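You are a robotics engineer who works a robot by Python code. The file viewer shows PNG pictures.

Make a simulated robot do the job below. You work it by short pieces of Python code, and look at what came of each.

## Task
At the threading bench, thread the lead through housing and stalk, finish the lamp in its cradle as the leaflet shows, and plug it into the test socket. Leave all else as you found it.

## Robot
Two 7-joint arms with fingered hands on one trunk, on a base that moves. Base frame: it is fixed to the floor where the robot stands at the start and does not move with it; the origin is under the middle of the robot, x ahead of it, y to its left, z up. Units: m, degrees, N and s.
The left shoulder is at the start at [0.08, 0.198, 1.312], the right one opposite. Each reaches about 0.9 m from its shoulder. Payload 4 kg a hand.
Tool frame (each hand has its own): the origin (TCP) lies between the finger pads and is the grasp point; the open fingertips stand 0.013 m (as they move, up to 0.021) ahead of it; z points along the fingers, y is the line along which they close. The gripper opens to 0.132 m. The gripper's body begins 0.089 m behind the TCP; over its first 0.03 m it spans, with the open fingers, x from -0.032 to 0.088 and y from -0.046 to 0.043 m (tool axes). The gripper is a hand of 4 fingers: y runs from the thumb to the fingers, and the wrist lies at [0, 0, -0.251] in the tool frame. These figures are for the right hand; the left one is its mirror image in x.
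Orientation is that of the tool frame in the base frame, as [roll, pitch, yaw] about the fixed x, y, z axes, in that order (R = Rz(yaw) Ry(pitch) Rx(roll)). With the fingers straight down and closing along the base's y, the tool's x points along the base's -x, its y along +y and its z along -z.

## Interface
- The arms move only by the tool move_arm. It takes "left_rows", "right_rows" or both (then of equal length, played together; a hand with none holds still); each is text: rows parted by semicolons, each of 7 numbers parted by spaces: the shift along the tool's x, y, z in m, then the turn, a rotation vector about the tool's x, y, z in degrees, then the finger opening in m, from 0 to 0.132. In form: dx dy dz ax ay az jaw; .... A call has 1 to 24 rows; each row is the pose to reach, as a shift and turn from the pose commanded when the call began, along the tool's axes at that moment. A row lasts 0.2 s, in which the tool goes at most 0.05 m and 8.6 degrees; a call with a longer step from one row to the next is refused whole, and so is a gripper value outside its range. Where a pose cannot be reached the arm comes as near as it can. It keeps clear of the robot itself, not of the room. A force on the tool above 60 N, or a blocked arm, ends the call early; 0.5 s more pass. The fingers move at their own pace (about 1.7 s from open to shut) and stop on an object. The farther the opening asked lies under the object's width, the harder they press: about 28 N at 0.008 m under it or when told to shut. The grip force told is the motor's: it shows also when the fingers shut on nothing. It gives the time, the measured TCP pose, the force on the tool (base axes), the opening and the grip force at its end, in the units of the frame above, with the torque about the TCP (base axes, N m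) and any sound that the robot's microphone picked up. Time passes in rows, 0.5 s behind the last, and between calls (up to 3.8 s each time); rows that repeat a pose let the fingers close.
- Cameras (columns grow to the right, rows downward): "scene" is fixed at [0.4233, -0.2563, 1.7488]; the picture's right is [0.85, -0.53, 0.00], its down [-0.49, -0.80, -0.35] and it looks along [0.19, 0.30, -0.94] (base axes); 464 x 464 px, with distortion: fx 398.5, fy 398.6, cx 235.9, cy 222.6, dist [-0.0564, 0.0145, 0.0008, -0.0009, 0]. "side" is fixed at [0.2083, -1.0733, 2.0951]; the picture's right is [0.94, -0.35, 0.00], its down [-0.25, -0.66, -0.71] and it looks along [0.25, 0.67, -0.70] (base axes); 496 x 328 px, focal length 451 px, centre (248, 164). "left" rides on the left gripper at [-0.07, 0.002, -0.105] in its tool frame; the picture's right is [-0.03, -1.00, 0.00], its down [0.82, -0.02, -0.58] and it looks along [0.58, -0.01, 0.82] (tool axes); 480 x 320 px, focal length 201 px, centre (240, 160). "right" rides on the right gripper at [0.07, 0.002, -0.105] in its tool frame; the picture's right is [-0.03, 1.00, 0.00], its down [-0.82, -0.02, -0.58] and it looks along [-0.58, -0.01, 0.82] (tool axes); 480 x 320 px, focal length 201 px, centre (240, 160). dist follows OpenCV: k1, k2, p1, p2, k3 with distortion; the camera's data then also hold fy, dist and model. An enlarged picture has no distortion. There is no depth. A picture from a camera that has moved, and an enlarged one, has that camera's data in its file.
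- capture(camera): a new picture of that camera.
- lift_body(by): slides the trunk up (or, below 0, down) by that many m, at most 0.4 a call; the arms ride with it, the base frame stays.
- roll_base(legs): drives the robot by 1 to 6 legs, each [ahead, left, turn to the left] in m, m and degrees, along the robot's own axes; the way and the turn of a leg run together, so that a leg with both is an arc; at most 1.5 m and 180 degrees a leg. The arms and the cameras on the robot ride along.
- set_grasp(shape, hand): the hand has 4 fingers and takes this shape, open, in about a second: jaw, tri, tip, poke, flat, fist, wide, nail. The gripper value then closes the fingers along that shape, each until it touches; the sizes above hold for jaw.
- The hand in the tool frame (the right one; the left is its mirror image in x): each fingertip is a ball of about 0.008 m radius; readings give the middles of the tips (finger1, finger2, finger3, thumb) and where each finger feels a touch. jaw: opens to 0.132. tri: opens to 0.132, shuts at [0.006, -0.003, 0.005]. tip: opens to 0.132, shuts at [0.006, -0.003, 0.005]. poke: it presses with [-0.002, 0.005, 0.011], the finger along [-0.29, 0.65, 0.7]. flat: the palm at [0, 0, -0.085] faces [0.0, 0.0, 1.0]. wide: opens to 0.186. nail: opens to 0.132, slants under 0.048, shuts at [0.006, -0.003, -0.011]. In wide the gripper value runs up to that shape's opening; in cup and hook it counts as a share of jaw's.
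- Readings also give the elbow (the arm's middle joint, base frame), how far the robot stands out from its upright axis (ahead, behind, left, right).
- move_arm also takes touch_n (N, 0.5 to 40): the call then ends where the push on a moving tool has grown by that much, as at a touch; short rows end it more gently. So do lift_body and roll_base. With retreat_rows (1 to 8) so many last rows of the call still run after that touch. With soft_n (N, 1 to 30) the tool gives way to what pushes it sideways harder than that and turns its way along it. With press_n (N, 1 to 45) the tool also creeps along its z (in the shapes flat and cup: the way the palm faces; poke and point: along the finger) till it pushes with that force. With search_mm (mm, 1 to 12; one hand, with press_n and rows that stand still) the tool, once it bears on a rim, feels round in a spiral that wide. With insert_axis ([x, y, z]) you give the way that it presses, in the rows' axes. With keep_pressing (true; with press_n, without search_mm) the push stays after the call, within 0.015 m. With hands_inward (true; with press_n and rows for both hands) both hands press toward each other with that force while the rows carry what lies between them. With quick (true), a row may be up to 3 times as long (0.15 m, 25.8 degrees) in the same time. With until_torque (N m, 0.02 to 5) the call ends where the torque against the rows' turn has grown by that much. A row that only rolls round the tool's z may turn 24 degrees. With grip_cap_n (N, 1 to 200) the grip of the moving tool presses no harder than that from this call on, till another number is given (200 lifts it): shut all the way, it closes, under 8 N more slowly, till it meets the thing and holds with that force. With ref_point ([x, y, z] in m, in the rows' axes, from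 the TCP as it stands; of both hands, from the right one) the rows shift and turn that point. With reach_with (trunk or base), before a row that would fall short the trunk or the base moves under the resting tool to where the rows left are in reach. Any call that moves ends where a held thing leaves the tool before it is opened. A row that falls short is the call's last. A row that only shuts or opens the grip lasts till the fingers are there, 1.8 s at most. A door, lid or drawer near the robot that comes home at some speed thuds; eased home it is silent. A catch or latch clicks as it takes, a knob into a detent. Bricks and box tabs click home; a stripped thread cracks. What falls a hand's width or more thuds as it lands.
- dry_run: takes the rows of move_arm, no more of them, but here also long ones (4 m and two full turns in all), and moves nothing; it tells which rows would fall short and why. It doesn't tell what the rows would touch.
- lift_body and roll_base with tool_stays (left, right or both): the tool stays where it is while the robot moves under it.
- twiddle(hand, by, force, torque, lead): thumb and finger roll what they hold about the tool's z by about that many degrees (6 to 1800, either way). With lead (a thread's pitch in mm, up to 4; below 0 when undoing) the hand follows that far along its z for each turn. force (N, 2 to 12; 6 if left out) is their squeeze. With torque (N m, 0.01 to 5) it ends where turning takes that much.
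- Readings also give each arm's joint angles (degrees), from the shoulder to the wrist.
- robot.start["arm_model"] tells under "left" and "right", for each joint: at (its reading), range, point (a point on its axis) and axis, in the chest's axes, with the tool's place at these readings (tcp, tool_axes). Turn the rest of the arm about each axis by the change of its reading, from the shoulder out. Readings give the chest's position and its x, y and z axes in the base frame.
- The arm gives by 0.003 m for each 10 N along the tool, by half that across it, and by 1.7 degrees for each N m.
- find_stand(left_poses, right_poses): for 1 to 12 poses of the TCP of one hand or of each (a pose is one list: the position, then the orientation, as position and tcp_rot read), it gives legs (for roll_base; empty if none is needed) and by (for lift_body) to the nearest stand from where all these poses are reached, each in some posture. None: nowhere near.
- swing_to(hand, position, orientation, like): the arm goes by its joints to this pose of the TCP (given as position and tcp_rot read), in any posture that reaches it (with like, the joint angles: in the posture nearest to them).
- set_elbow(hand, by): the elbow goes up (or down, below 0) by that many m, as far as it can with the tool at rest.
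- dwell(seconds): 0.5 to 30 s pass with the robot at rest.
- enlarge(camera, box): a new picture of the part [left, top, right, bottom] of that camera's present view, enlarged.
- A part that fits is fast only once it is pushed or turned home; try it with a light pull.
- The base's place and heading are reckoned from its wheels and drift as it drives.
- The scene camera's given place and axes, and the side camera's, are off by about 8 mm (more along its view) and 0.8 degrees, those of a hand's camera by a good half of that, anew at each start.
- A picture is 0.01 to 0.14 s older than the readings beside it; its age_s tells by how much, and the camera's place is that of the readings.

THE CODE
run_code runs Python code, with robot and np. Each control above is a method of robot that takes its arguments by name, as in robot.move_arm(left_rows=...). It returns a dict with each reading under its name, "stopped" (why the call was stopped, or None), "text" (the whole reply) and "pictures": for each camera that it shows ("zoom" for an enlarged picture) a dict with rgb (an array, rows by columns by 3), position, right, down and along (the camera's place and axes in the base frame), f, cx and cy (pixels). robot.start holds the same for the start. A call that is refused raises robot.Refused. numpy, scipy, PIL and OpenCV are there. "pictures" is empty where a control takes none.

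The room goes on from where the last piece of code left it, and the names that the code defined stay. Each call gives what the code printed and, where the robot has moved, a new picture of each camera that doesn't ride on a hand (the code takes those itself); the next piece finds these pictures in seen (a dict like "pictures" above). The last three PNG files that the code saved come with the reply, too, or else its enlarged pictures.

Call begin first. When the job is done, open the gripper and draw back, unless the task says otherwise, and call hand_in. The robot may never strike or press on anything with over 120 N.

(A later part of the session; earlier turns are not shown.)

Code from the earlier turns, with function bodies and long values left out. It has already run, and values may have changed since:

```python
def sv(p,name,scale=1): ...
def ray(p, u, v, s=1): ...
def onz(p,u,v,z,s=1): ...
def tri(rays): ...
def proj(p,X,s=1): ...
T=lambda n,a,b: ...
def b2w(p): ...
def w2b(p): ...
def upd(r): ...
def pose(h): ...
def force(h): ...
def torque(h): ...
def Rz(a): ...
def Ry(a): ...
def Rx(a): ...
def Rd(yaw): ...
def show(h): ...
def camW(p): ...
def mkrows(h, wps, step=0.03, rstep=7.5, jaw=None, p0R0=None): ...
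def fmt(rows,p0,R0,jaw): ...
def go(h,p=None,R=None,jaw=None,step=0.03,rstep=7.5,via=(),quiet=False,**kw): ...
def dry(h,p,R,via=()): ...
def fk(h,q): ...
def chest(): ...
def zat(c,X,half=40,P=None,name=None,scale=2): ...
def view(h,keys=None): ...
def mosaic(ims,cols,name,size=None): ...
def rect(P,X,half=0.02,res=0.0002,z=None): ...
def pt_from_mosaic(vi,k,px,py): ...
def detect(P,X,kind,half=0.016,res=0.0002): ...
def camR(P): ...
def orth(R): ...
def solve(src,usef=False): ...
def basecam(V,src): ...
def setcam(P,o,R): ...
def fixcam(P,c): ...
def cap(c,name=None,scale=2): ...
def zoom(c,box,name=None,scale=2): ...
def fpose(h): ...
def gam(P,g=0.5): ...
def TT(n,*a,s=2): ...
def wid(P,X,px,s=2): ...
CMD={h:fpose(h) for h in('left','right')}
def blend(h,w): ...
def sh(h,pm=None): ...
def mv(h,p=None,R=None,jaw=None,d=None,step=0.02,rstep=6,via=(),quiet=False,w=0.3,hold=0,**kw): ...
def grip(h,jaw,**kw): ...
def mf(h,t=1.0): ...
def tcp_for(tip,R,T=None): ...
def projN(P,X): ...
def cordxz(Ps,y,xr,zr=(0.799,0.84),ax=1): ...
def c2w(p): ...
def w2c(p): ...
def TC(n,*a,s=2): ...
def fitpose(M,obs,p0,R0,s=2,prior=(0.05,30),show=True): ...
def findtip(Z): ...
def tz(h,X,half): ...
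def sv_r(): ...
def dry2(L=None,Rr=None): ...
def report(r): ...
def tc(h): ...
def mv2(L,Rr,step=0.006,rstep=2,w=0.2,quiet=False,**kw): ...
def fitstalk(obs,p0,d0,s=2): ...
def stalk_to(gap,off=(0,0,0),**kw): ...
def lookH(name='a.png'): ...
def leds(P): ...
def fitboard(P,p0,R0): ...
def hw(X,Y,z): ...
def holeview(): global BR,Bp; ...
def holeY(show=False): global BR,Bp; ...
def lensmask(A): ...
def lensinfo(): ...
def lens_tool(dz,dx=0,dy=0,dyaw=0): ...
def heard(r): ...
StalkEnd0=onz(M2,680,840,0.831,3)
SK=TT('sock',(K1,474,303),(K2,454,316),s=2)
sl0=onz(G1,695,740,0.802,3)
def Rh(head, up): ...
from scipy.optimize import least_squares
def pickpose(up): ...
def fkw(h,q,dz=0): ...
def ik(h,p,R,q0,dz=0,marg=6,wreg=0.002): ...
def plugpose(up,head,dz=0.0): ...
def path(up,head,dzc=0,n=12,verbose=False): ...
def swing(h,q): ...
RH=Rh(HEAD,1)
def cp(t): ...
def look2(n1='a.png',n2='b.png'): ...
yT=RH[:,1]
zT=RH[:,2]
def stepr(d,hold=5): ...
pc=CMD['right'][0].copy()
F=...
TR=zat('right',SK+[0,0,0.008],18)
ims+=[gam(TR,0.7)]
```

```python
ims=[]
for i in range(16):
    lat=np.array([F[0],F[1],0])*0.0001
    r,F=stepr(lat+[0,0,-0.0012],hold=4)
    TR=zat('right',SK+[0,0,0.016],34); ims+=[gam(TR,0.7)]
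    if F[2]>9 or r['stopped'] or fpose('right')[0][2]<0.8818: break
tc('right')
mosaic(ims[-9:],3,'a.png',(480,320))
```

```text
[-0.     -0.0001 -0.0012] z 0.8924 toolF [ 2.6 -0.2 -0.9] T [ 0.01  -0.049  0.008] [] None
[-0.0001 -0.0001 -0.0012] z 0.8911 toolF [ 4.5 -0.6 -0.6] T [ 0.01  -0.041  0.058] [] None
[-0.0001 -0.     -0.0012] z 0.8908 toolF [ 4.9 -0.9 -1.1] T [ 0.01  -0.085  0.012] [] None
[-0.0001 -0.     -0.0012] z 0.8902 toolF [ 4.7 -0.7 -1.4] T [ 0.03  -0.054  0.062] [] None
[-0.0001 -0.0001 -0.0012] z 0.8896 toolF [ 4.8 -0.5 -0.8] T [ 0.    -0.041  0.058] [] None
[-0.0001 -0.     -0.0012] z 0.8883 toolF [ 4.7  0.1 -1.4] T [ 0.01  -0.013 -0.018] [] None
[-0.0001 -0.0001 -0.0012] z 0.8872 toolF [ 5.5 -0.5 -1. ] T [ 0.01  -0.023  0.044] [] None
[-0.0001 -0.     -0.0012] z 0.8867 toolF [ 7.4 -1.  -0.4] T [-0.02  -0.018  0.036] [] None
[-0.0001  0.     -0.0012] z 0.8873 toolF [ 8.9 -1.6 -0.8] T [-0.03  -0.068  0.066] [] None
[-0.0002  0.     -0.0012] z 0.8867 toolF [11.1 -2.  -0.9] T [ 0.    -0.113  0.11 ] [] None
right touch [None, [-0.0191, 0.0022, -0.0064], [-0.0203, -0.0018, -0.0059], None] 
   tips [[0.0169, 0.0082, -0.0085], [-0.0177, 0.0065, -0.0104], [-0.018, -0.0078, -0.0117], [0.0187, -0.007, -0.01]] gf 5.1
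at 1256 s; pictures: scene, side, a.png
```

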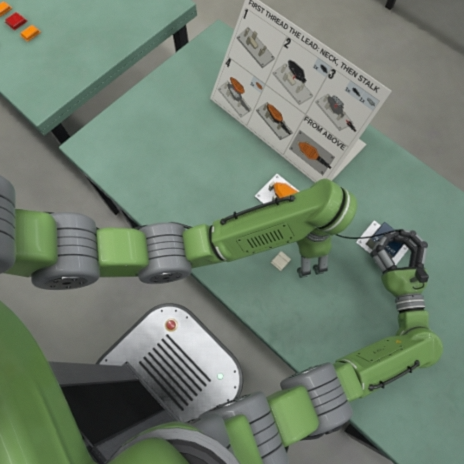

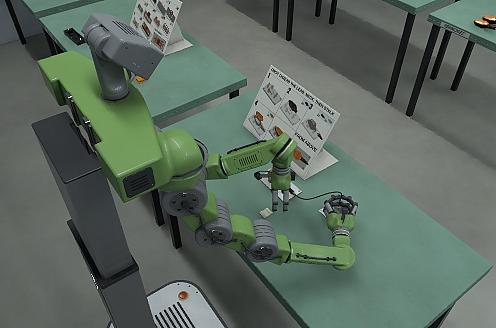

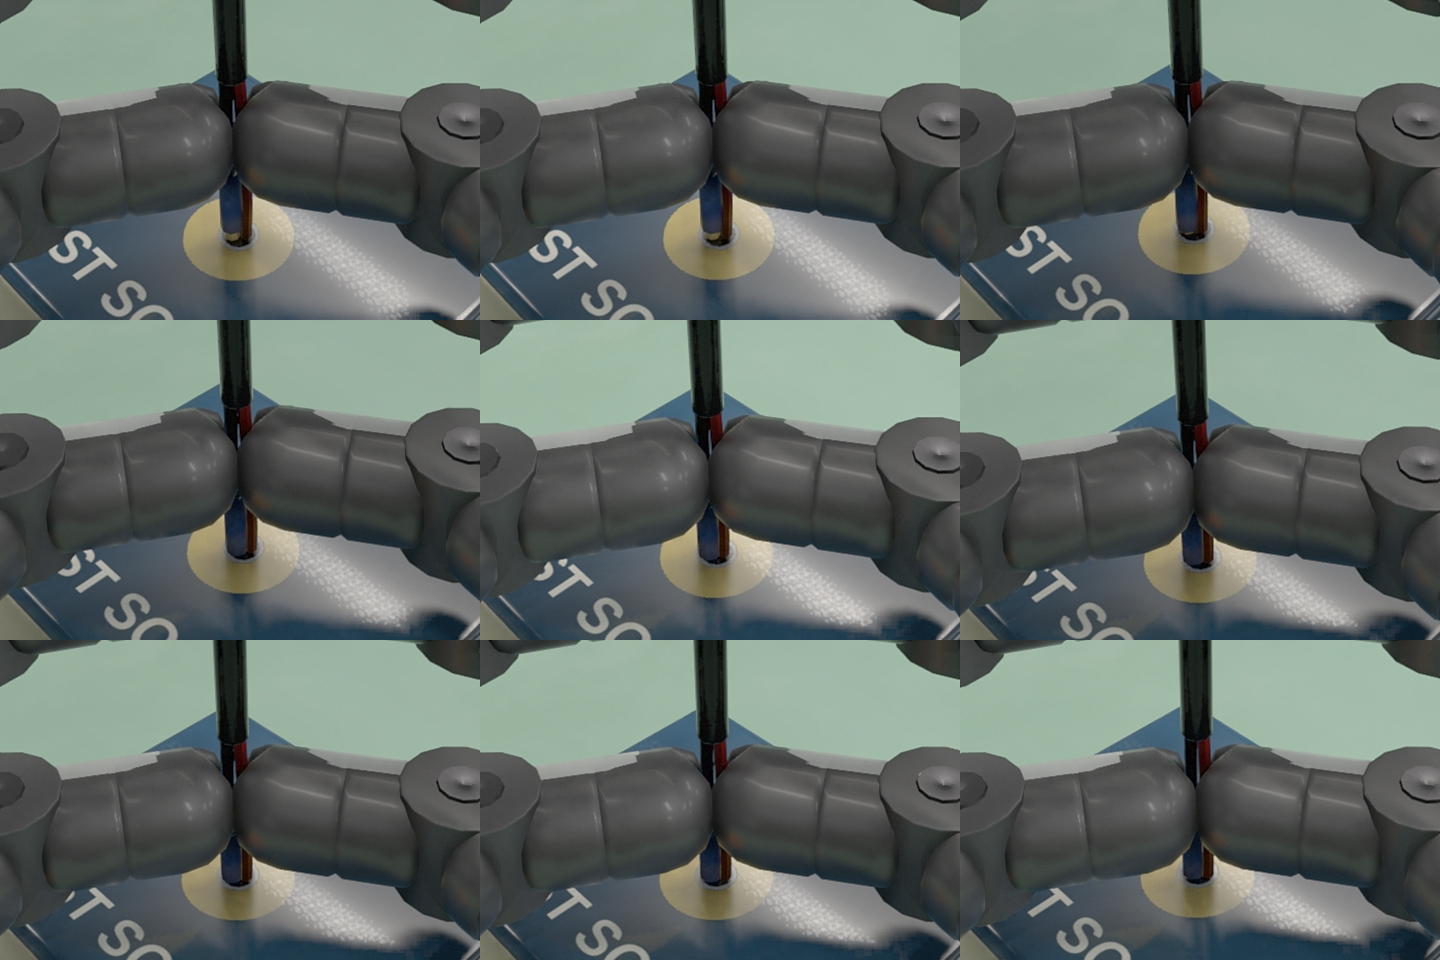

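```python
ims=[]
for i in range(3):
    lat=np.array([F[0],F[1],0])*0.00015
    r,F=stepr(lat+[0,0,-0.001],hold=4)
    if F[2]>15 or r['stopped']: break
TR=zat('right',SK+[0,0,0.012],26); ims+=[gam(TR,0.7)]
print('unload')
for i in range(14):
    lat=np.array([F[0],F[1],0])*0.00015
    r,F=stepr(lat+[0,0,0.0012 if F[2]>3 else 0.0007],hold=4)
    if F[2]<-2.5 or heard(r) or fpose('right')[0][2]>0.8895: break
TR=zat('right',SK+[0,0,0.012],26); ims+=[gam(TR,0.7)]
tc('right')
mosaic(ims,2,'a.png',(720,480))
```

```text
[-0.0003  0.0001 -0.001 ] z 0.8864 toolF [12.1 -1.6 -0.2] T [-0.04  -0.055  0.084] [] None
[-0.0002  0.0001 -0.001 ] z 0.8852 toolF [14.3 -1.7 -0.3] T [ 0.01  -0.126  0.07 ] [] None
[-0.0002  0.0001 -0.001 ] z 0.8849 toolF [15.7 -1.6  0.2] T [ 0.01  -0.046  0.067] [] None
unload
[-0.0002  0.0002  0.0012] z 0.8847 toolF [12.9 -1.3  0.7] T [ 0.01  -0.033  0.129] [] None
[-0.0001  0.0002  0.0012] z 0.8853 toolF [ 8.6 -0.2  0.9] T [ 0.    -0.045  0.022] [] None
[0.0001 0.0001 0.0012] z 0.8849 toolF [6.8 1.  1. ] T [ 0.     0.04  -0.013] [] None
[0.0002 0.     0.0012] z 0.8842 toolF [4.8 2.  1.4] T [ 0.02   0.041 -0.035] [] None
[ 0.0004 -0.      0.0012] z 0.8854 toolF [2.2 1.7 0.1] T [-0.01   0.009 -0.018] [] None
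[ 0.0002 -0.0002  0.0007] z 0.8854 toolF [ 2.3  1.6 -0.1] T [ 0.     0.036 -0.004] [] None
[ 0.0002 -0.0002  0.0007] z 0.8865 toolF [-0.1  2.  -0.3] T [ 0.01   0.005 -0.054] [] None
[ 0.0002 -0.0002  0.0007] z 0.8868 toolF [ 0.  -0.4 -0.3] T [ 0.    -0.041  0.035] [] None
[-0.0001  0.      0.0007] z 0.8865 toolF [ 0.1  0.5 -0.4] T [ 0.04  -0.013 -0.018] [] None
[ 0.     -0.0001  0.0007] z 0.8884 toolF [-0.1  0.6 -0.8] T [ 0.    -0.018 -0.009] [] None
[-0.     -0.0001  0.0007] z 0.8875 toolF [-0.2  1.2 -0.9] T [ 0.01  -0.009 -0.027] [] None
[ 0.     -0.0002  0.0007] z 0.8889 toolF [ 0.1 -0.6 -0.8] T [-0.02  -0.     0.022] [] None
[-0.0001 -0.      0.0007] z 0.8895 toolF [ 0.   0.4 -0.7] T [ 0.01  -0.009  0.018] [] None
right touch [None, [-0.0194, 0.002, -0.0047], [-0.0167, -0.0015, -0.004], None] 
   tips [[0.0179, 0.0072, -0.01], [-0.0187, 0.0075, -0.01], [-0.0173, -0.0069, -0.0103], [0.0186, -0.0068, -0.0101]] gf 13.8
at 1293 s; pictures: scene, side, a.png
```

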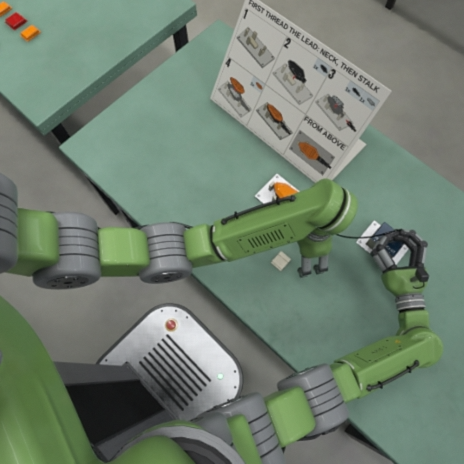

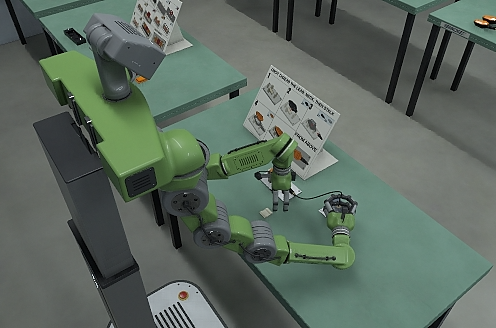

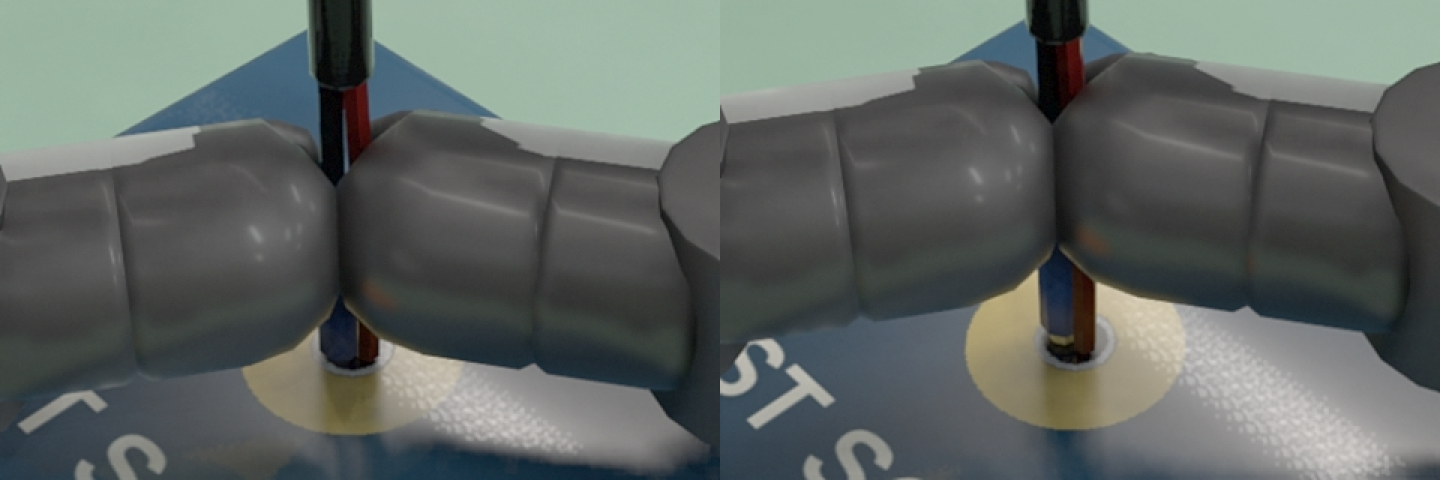

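```python
ims=[]
for i in range(9):
    lat=np.array([F[0],F[1],0])*0.00012
    r,F=stepr(lat+[0,0,0.0012],hold=4)
    TR=zat('right',SK+[0,0,0.014],30); ims+=[gam(TR,0.7)]
    if F[2]<-2.0 or heard(r): break
tc('right')
mosaic(ims[-9:],3,'a.png',(480,320))
```

```text
[-0.     -0.0001  0.0012] z 0.8913 toolF [ 0.1  0.8 -0.5] T [-0.03   0.009 -0.018] [] None
[ 0.     -0.0001  0.0012] z 0.8919 toolF [-0.2  0.3  0.8] T [0.    0.067 0.001] [] None
[0.0001 0.     0.0012] z 0.8928 toolF [-0.1 -0.9  0. ] T [0.01  0.026 0.036] [] None
[-0.0001  0.0001  0.0012] z 0.8948 toolF [-0.2  0.2  0. ] T [-0.01   0.031  0.005] [] None
[ 0.     -0.      0.0012] z 0.8958 toolF [-0.9  0.6  0.6] T [-0.03   0.045  0.001] [] None
[0.0001 0.     0.0012] z 0.8973 toolF [-5.3  0.2  0.2] T [-0.03   0.036 -0.004] [] None
right touch [None, [-0.0204, 0.0016, -0.0038], [-0.0185, -0.0026, -0.0045], None] 
   tips [[0.0174, 0.0053, -0.0105], [-0.0187, 0.0075, -0.01], [-0.0173, -0.0069, -0.0103], [0.0186, -0.0068, -0.0101]] gf 13.9
at 1306 s; pictures: scene, side, a.png
```

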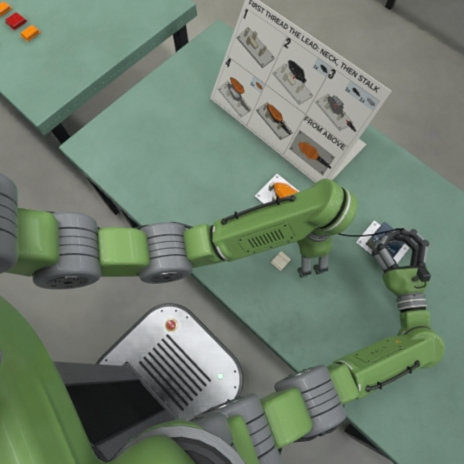

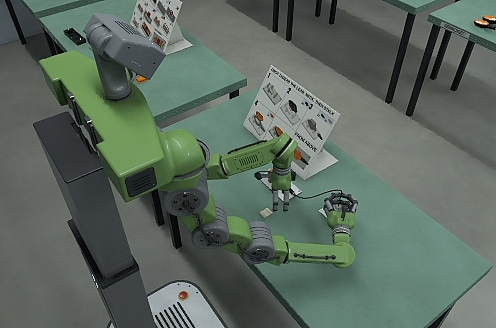

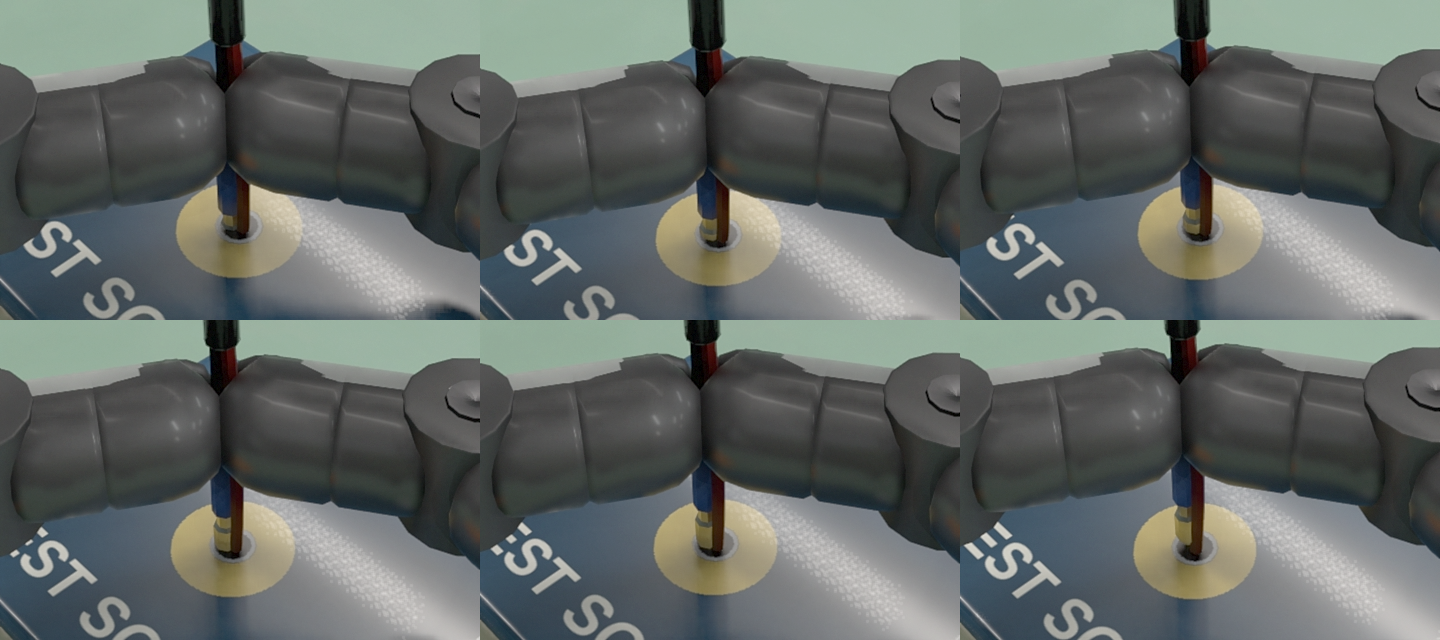

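```python
ims=[]
for i in range(24):
    lat=np.array([F[0],F[1],0])*0.00012
    r,F=stepr(lat+[0,0,-0.0012],hold=4)
    if F[2]>9.5 or r['stopped'] or fpose('right')[0][2]<0.8825: break
TR=zat('right',SK+[0,0,0.012],26); sv(gam(TR,0.7),'a.png',2)
tc('right')
```

```text
[ 0.      0.     -0.0012] z 0.8973 toolF [ 4.5 -0.6 -0.3] T [-0.01  -0.05   0.031] [] None
[-0.0001  0.     -0.0012] z 0.8968 toolF [ 4.7 -0.8 -0.6] T [ 0.02  -0.054  0.062] [] None
[-0.0001  0.     -0.0012] z 0.8959 toolF [ 4.6 -0.5  0.3] T [0.    0.009 0.027] [] None
[-0.      0.0001 -0.0012] z 0.8933 toolF [ 4.9 -0.  -0.3] T [0. 0. 0.] [] None
[-0.     -0.     -0.0012] z 0.8923 toolF [ 4.8 -0.3 -0.2] T [ 0.01  -0.045  0.022] [] None
[-0.      0.     -0.0012] z 0.8914 toolF [ 4.7 -0.7 -0.4] T [ 0.02  -0.072  0.008] [] None
[-0.0001  0.     -0.0012] z 0.8904 toolF [ 4.7 -1.  -0.6] T [ 0.01  -0.059  0.048] [] None
[-0.0001  0.     -0.0012] z 0.889 toolF [ 4.8 -0.6 -0.8] T [ 0.03  -0.041  0.035] [] None
[-0.0001 -0.     -0.0012] z 0.8882 toolF [ 4.9 -0.3  0.3] T [0.    0.049 0.036] [] None
[-0.      0.0001 -0.0012] z 0.8878 toolF [ 3.6  0.9 -0.4] T [-0.02  -0.027  0.009] [] None
[ 0.     -0.0001 -0.0012] z 0.8862 toolF [ 5.4 -0.2  0.1] T [ 0.02  -0.044 -0.023] [] None
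[-0.      0.     -0.0012] z 0.8861 toolF [ 8.4 -1.1 -0.7] T [ 0.02  -0.086  0.057] [] None
[-0.0002  0.     -0.0012] z 0.8859 toolF [10.5 -2.6 -0.9] T [ 0.    -0.082  0.115] [] None
right touch [None, [-0.0173, 0.0013, -0.0034], [-0.0187, -0.0022, -0.0046], None] 
   tips [[0.0177, 0.0066, -0.0111], [-0.0187, 0.0075, -0.01], [-0.0173, -0.0069, -0.0103], [0.0186, -0.0068, -0.0101]] gf 13.7
at 1337 s; pictures: scene, side, a.png
```

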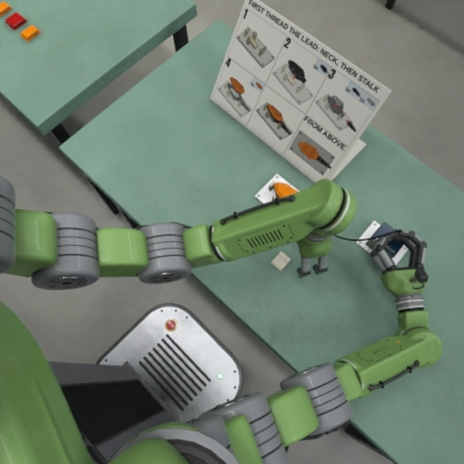

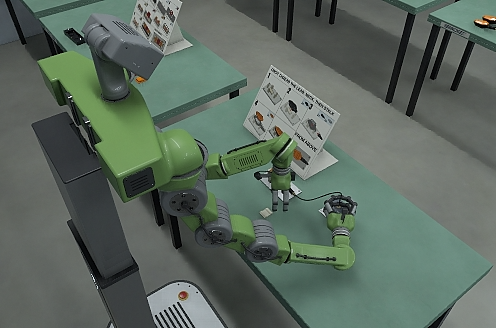

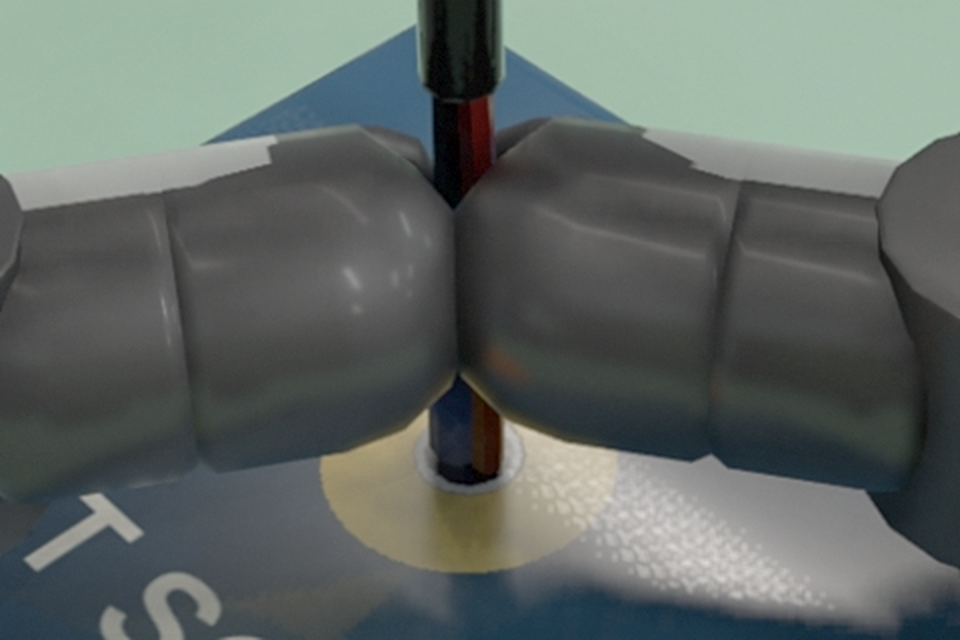

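```python
for i in range(4):
    lat=np.array([F[0],F[1],0])*0.00015
    r,F=stepr(lat+[0,0,0.001],hold=3)
    if F[2]<5.5: break
r=grip('right',0.03,hold=6); print(heard(r),mf('right')); tc('right')
CMD['right']=(fpose('right')[0],CMD['right'][1])
ims=[gam(zat('right',SK+[0,0,0.014],34),0.7)]
for k in range(3):
    rr=robot.dwell(seconds=10); upd(rr); print(heard(rr))
    ims.append(gam(zat('right',SK+[0,0,0.014],34),0.7))
mosaic(ims,2,'a.png',(720,480))
```

```text
[-0.0004  0.0002  0.001 ] z 0.8859 toolF [ 8.3 -0.3  0.6] T [-0.05  -0.062 -0.01 ] [] None
[0.     0.0001 0.001 ] z 0.8857 toolF [ 7.   1.  -0.3] T [ 0.01  -0.076 -0.005] [] None
[ 0.0001 -0.0001  0.001 ] z 0.886 toolF [ 5.5  0.5 -0.5] T [ 0.01  -0.027 -0.014] [] None
right p [ 0.6647 -0.2082  0.8859] z [ 0.669  0.743 -0.004] x [0.004 0.002 1.   ] gap 0.0318 gf 0.0 F [ 1.4  0.1 -0.4] q [25, 20, 17, 30, 122, -88, 3]
[] [ 0.2036 -0.0121 -0.05  ]
right touch None 
   tips [[0.0181, 0.0238, -0.011], [-0.0181, 0.0226, -0.0106], [-0.018, -0.0234, -0.011], [0.0186, -0.0232, -0.011]] gf 0.0
[]
[]
[]
at 1378 s; pictures: scene, side, a.png
```

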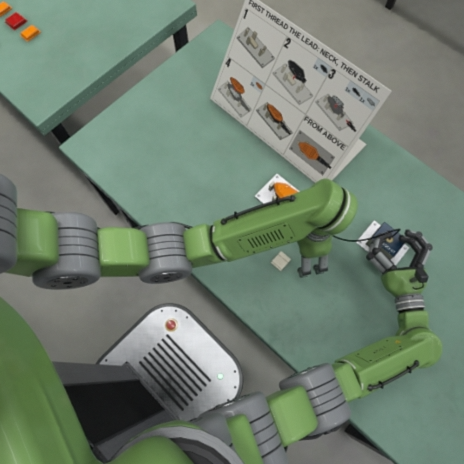

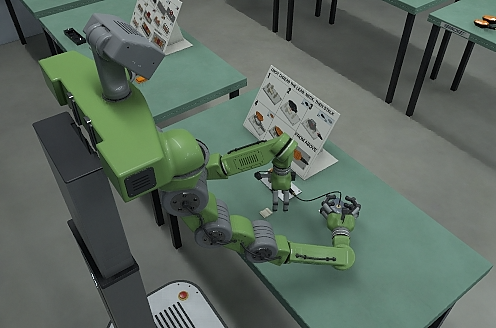

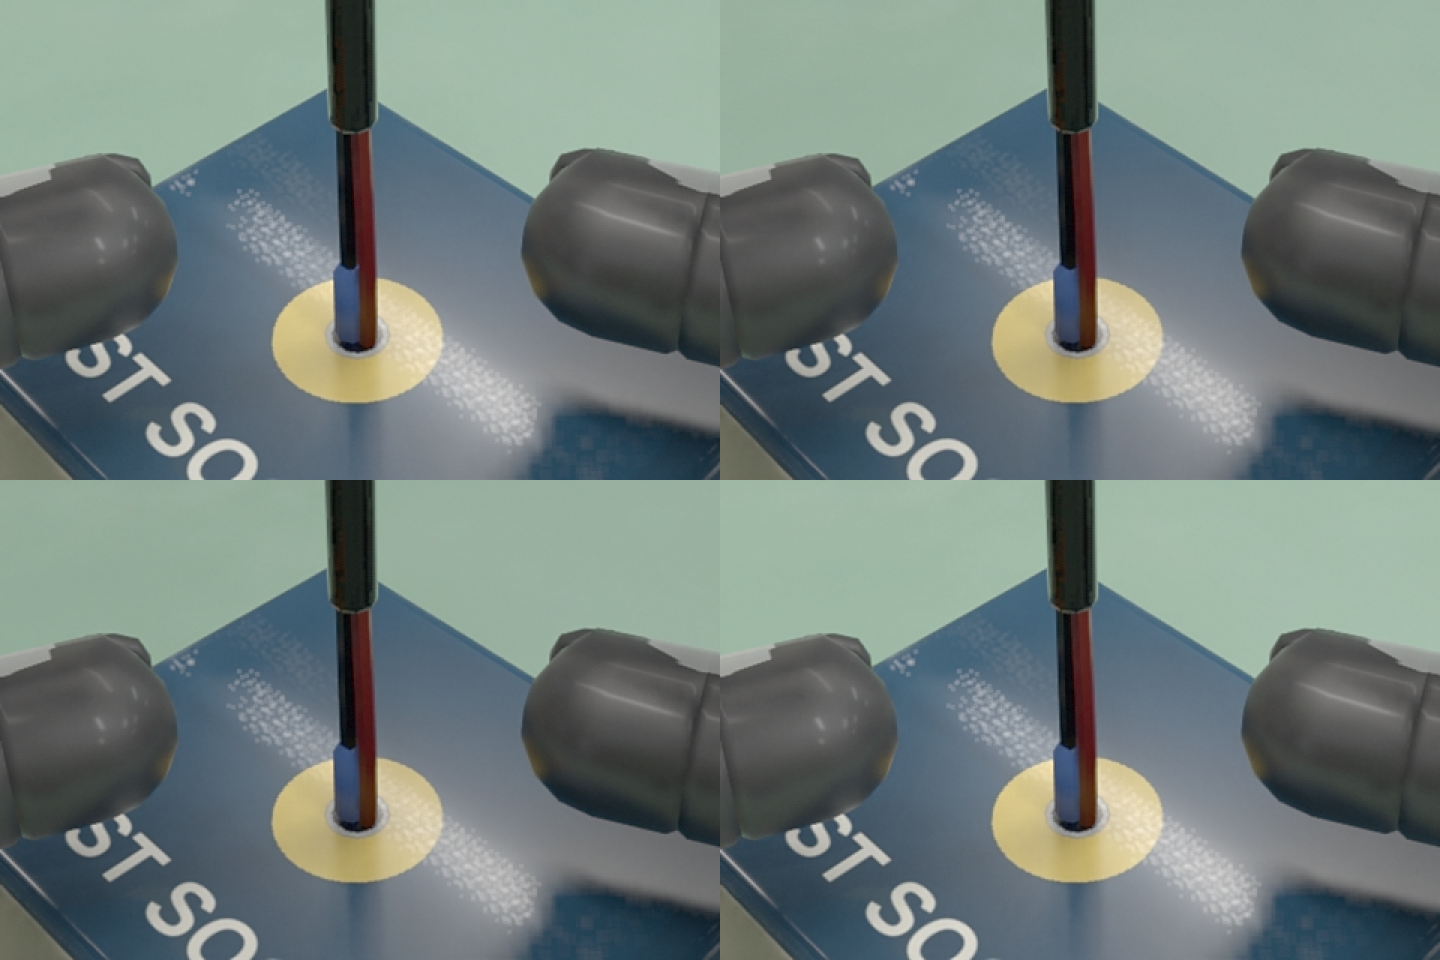

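```python
r=grip('right',0.05,hold=4)
r=mv('right',d=-0.04*zT,step=0.006)
r=mv('right',d=-0.03*zT+np.array([0,0,0.02]),step=0.01)
r=grip('right',0.12,hold=6)
A=cap('right','a.png',2)
r=mv('left',[0.50,-0.06,0.93],Rd(150),jaw=0.12,hold=4)
B=cap('left','b.png',2)
S=zat('side',[0.62,-0.1,0.86],55,name='c.png',scale=2)
```

```text
right p [ 0.6648 -0.2082  0.8862] z [ 0.669  0.743 -0.005] x [0.004 0.003 1.   ] gap 0.0499 gf 0.1 F [-0.3 -0.3 -0.1] q [25, 20, 17, 30, 122, -88, 3]
right p [ 0.6362 -0.2381  0.8838] z [ 0.671  0.742 -0.004] x [0.003 0.002 1.   ] gap 0.0499 gf 0.0 F [-0.7  0.3 -0.8] q [30, 16, 19, 33, 122, -94, 7]
right p [ 0.6163 -0.2597  0.9042] z [ 0.669  0.743 -0.005] x [0.004 0.003 1.   ] gap 0.0499 gf 0.2 F [0.  0.5 0.5] q [34, 11, 24, 38, 122, -98, 14]
right p [ 0.616  -0.2591  0.9037] z [ 0.669  0.743 -0.005] x [0.004 0.003 1.   ] gap 0.119 gf 0.0 F [ 0.3 -0.5  0.3] q [34, 11, 24, 38, 122, -99, 14]
left p [ 0.4997 -0.0608  0.9281] z [ 0.006 -0.002 -1.   ] x [ 0.866 -0.5    0.006] gap 0.1189 gf 0.0 F [ 0.7  0.1 -0.7] q [-31, 17, 34, 66, 107, 161, 19]
at 1387 s; pictures: scene, side, a.png, b.png, c.png
```

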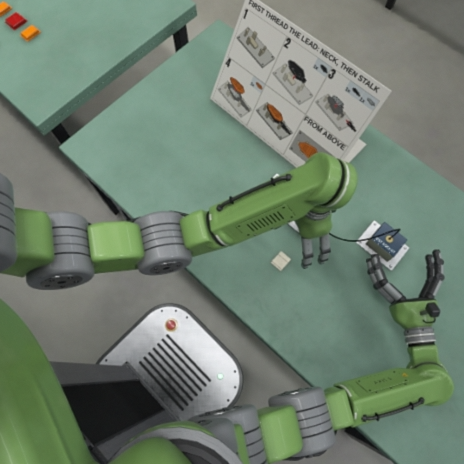

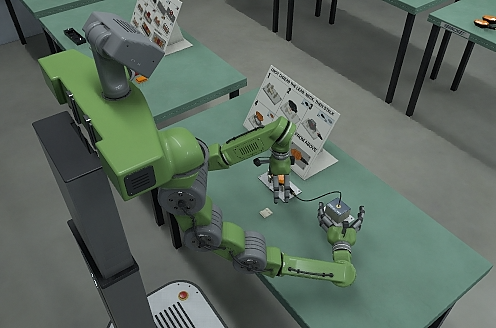

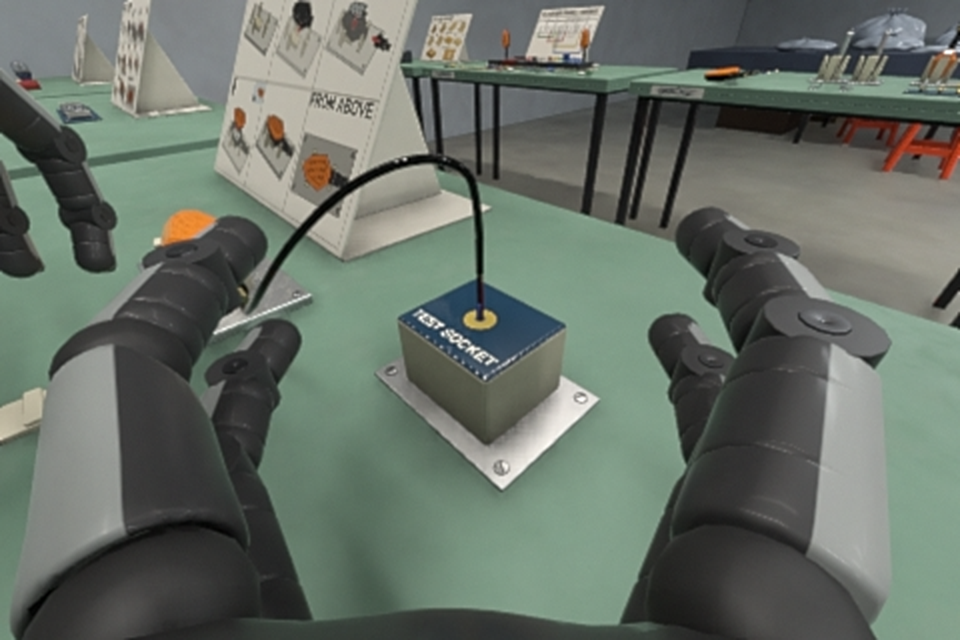

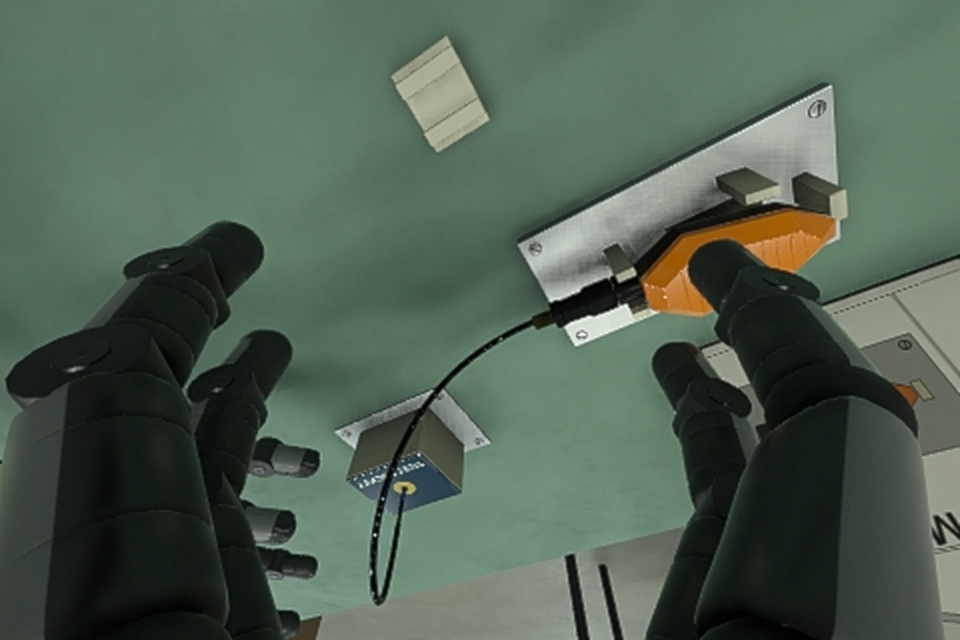

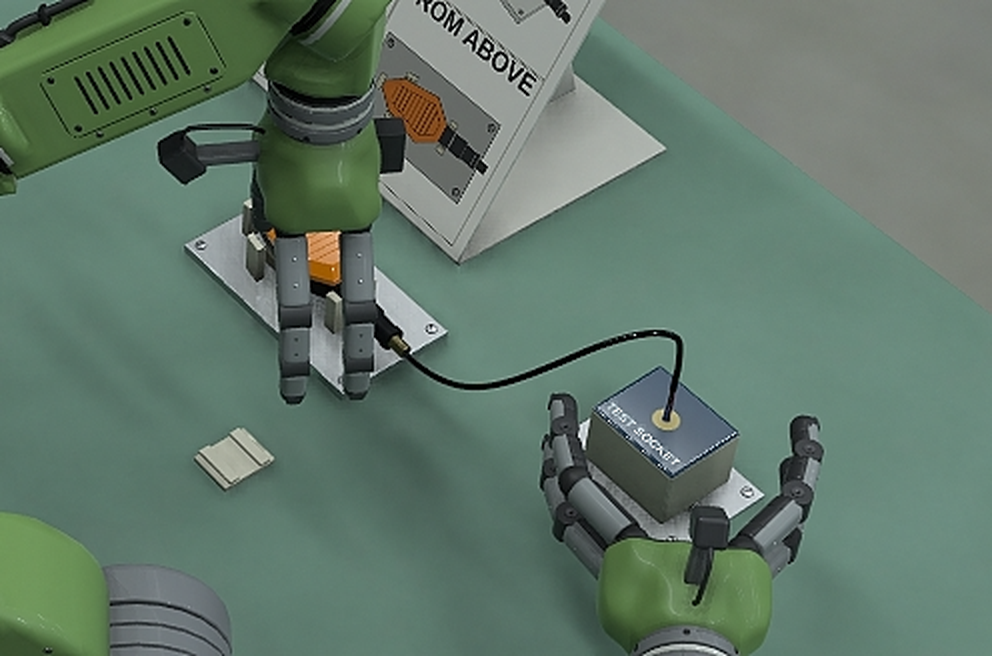

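```python
r=mv('right',[0.60,-0.275,0.905],Rh(62,1),step=0.01,hold=2)
VR=zoom('right',[135,50,345,190]); sv(gam(VR,0.6),'a.png',3)
VL=zoom('left',[120,145,355,310]); sv(gam(VL,0.6),'b.png',3)
VS=zat('side',[0.622,-0.145,0.87],27); sv(gam(VS,0.7),'c.png',3)
```

```text
right p [ 0.6006 -0.2754  0.9048] z [ 0.473  0.881 -0.001] x [0.003 0.    1.   ] gap 0.1192 gf 0.2 F [-0.2 -0.6  0.3] q [36, 38, 4, 19, 127, -120, 13]
at 1388 s; pictures: scene, side, a.png, b.png, c.png
```

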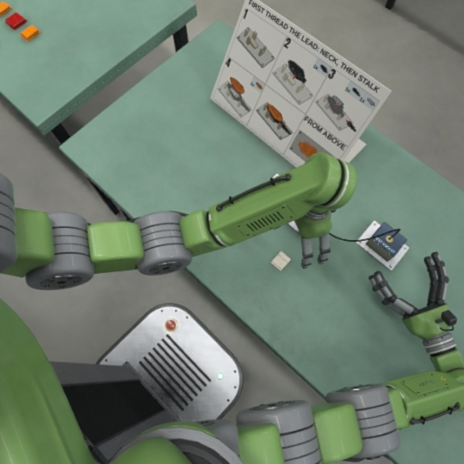

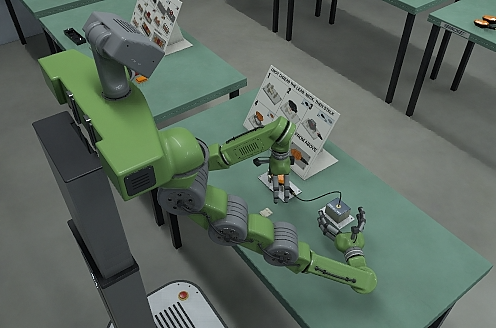

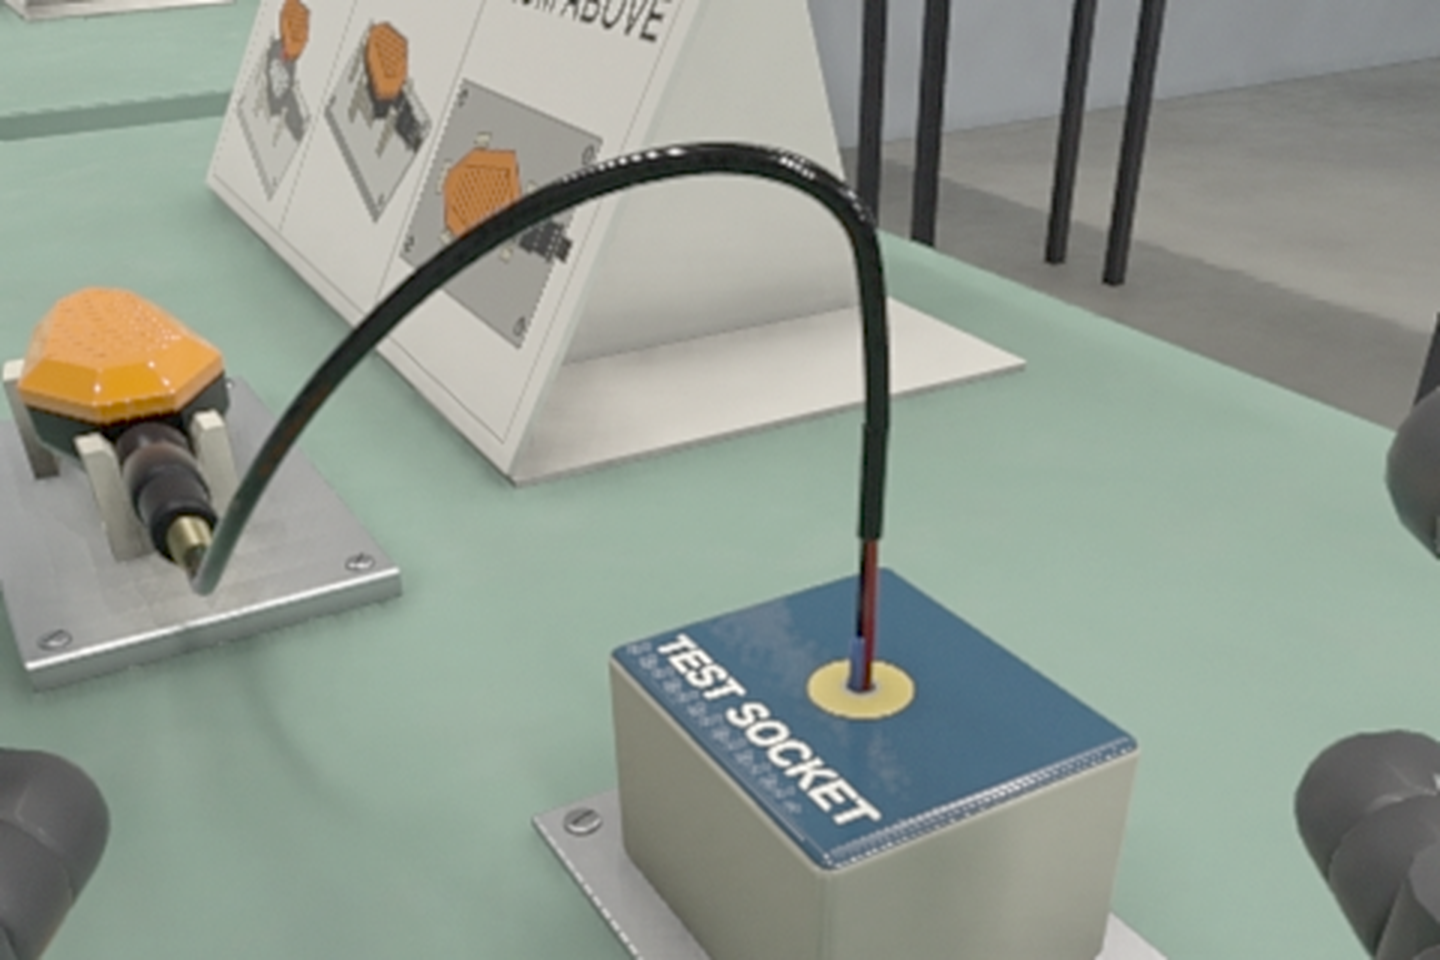

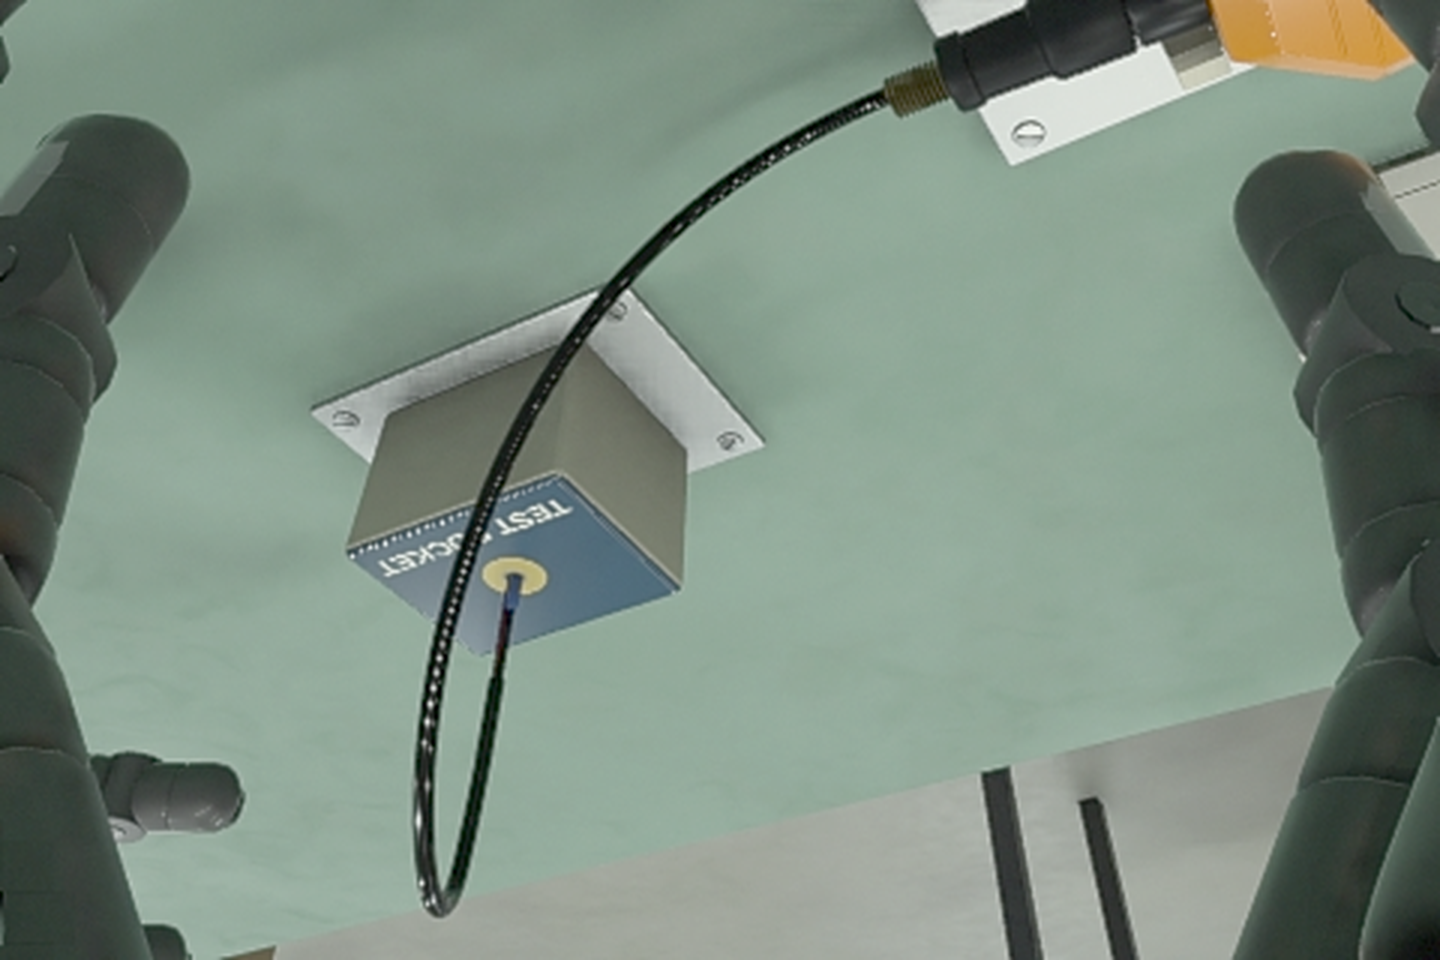

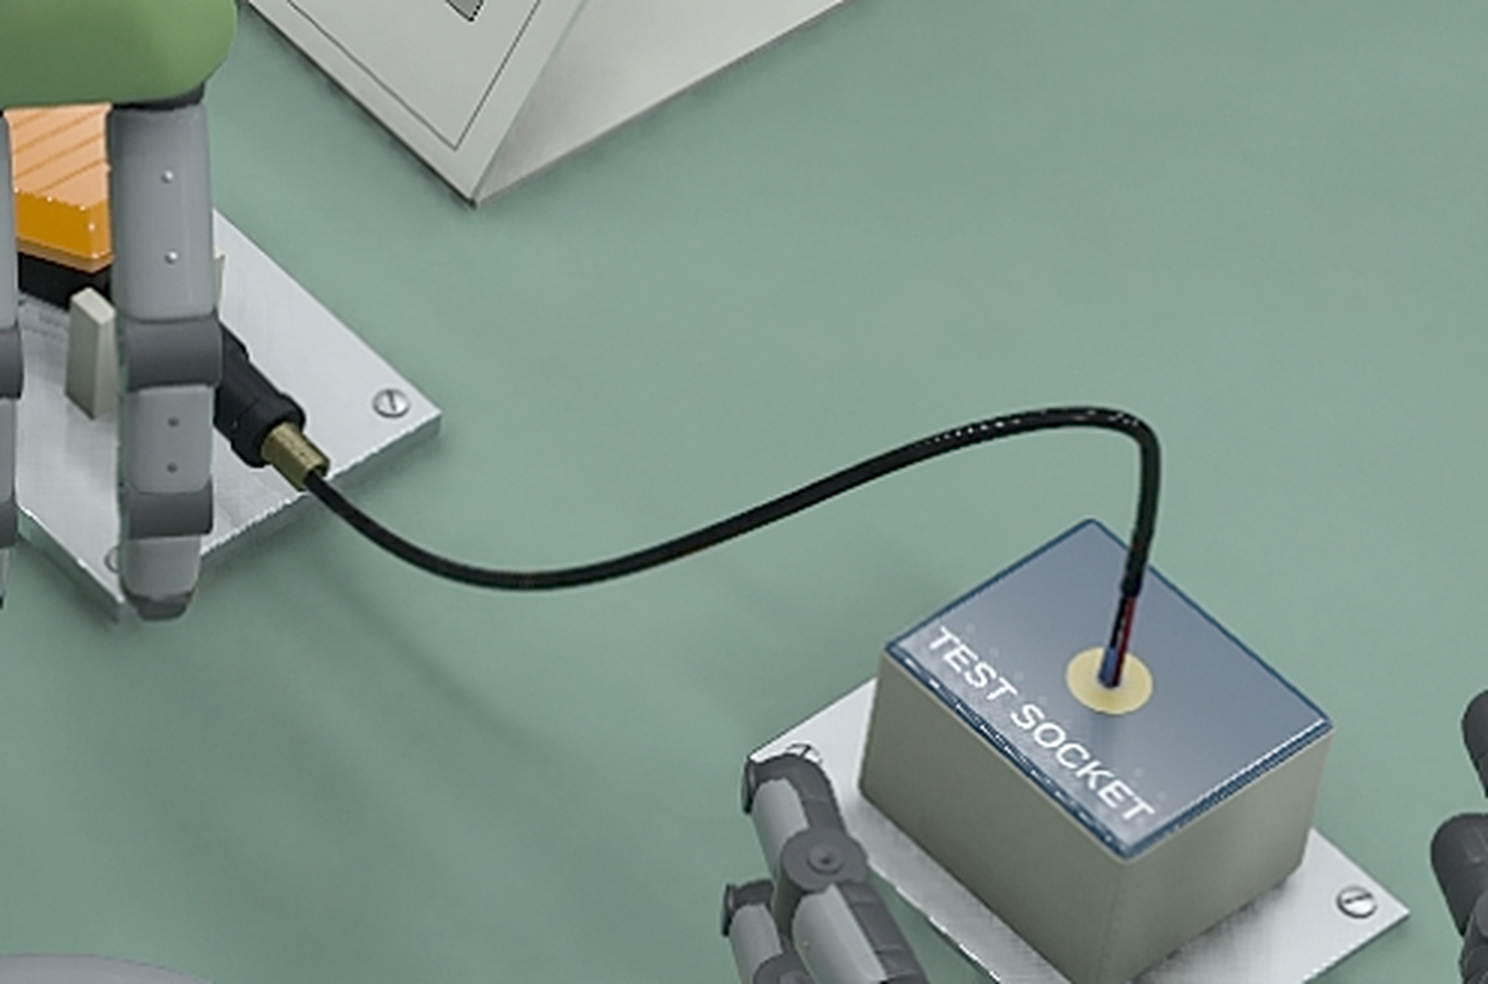

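```python
from scipy.interpolate import BSpline
PR=[(192,553),(203,585),(225,540),(250,490),(290,425),(340,362),(400,302),(470,246),(540,203),(620,172),(700,156),(760,158),(810,176),(850,208),(871,260),(877,340),(876,430),(870,539)]
PL=[(888,97),(840,118),(780,152),(720,191),(660,240),(610,293),(560,360),(520,428),(488,496),(462,568),(443,640),(429,720),(424,800),(427,870),(440,908),(457,885),(474,820),(487,750),(497,678)]
PS=[(314,478),(350,515),(400,549),(460,573),(520,581),(600,573),(700,543),(800,502),(900,459),(980,432),(1050,418),(1100,415),(1135,424),(1150,455),(1146,510),(1131,592)]
V=[(VR,np.array(PR,float),(861,689)),(VL,np.array(PL,float),(514,576)),(VS,np.array(PS,float),(1109,681))]
a0=TT('start',*[(P,*q[0]) for P,q,_ in V],s=3); a1=TT('sleeve end',*[(P,*q[-1]) for P,q,_ in V],s=3); hs=TT('hole',*[(P,*h) for P,q,h in V],s=3)
print('depth',0.0632-np.linalg.norm(a1-hs))
n=9; kn=np.r_[[0]*3,np.linspace(0,1,n-2),[1]*3]; tt=np.linspace(0,1,300)
Bm=BSpline.design_matrix(tt,kn,3).toarray()
C0=np.array([a0,a0+[0,-0.015,0.001],[0.587,-0.115,0.84],[0.60,-0.145,0.875],[0.625,-0.17,0.915],[0.648,-0.195,0.94],[0.662,-0.21,0.925],a1+[0,0,0.015],a1])
def pj(P,X): return np.array([proj(P,x,3) for x in X])
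def curvefit(views,off=True):
    def res(x):
        C=x[:3*n].reshape(n,3); X=Bm[::3]@C; X=np.vstack([X,C[-1]]); out=[]
        for j,(P,q,h) in enumerate(views):
            o=x[3*n+2*j:3*n+2*j+2]; U=pj(P,X)+o
            out+=list(U[0]-q[0])+list(U[-1]-q[-1])
            A_=U[:-1]; D=U[1:]-U[:-1]
            for w_ in q[1:-1]:
                t=np.clip(((w_-A_)*D).sum(1)/((D*D).sum(1)+1e-9),0,1); d=A_+t[:,None]*D-w_; k=np.argmin((d*d).sum(1))
                out.append(np.sign(d[k,0]*D[k,1]-d[k,1]*D[k,0])*np.linalg.norm(d[k]))
            out+=list(o*(0.3 if off else 10))
        sl_=np.linalg.norm(np.diff(X[:-1],axis=0),axis=1); out+=list((sl_-sl_.mean())*1500)
        return np.array(out)
    s=least_squares(res,np.r_[C0.ravel(),np.zeros(2*len(views))],x_scale=np.r_[np.ones(3*n)*0.001,np.ones(2*len(views))],max_nfev=40)
    C=s.x[:3*n].reshape(n,3); X=Bm@C
    print('len',np.linalg.norm(np.diff(X,axis=0),axis=1).sum().round(4),'rms',np.sqrt((s.fun**2).mean()).round(2),s.x[3*n:].round(1),C[0].round(4),C[-1].round(4))
    return X
X=curvefit(V); X2=curvefit(V,False); X3=curvefit(V[:2])
print('before: chord',np.linalg.norm(sl0-StalkEnd0))
```

```text
start [ 0.5786 -0.0659  0.8305] [1.  0.8 1. ]
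sleeve end [ 0.6619 -0.2131  0.8774] [0.4 0.2 0.5]
hole [ 0.6615 -0.2129  0.8505] [0.3 0.2 0.4]
depth 0.03633215385915371
len 0.2684 rms 0.61 [ 2.1 -3.7  1.1  1.4  3.8  2.2] [ 0.5781 -0.0656  0.8303] [ 0.6615 -0.2128  0.8772]
len 0.2687 rms 1.16 [-0.1 -0.1  0.2  0.   0.1  0.3] [ 0.5786 -0.0659  0.8305] [ 0.6618 -0.2131  0.8775]
len 0.2688 rms 0.43 [ 4.4 -2.3 -2.5  2.7] [ 0.5777 -0.0646  0.8305] [ 0.6616 -0.212   0.877 ]
before: chord 0.27140498873225033
at 1388 s; pictures: none, as the robot has not moved
```

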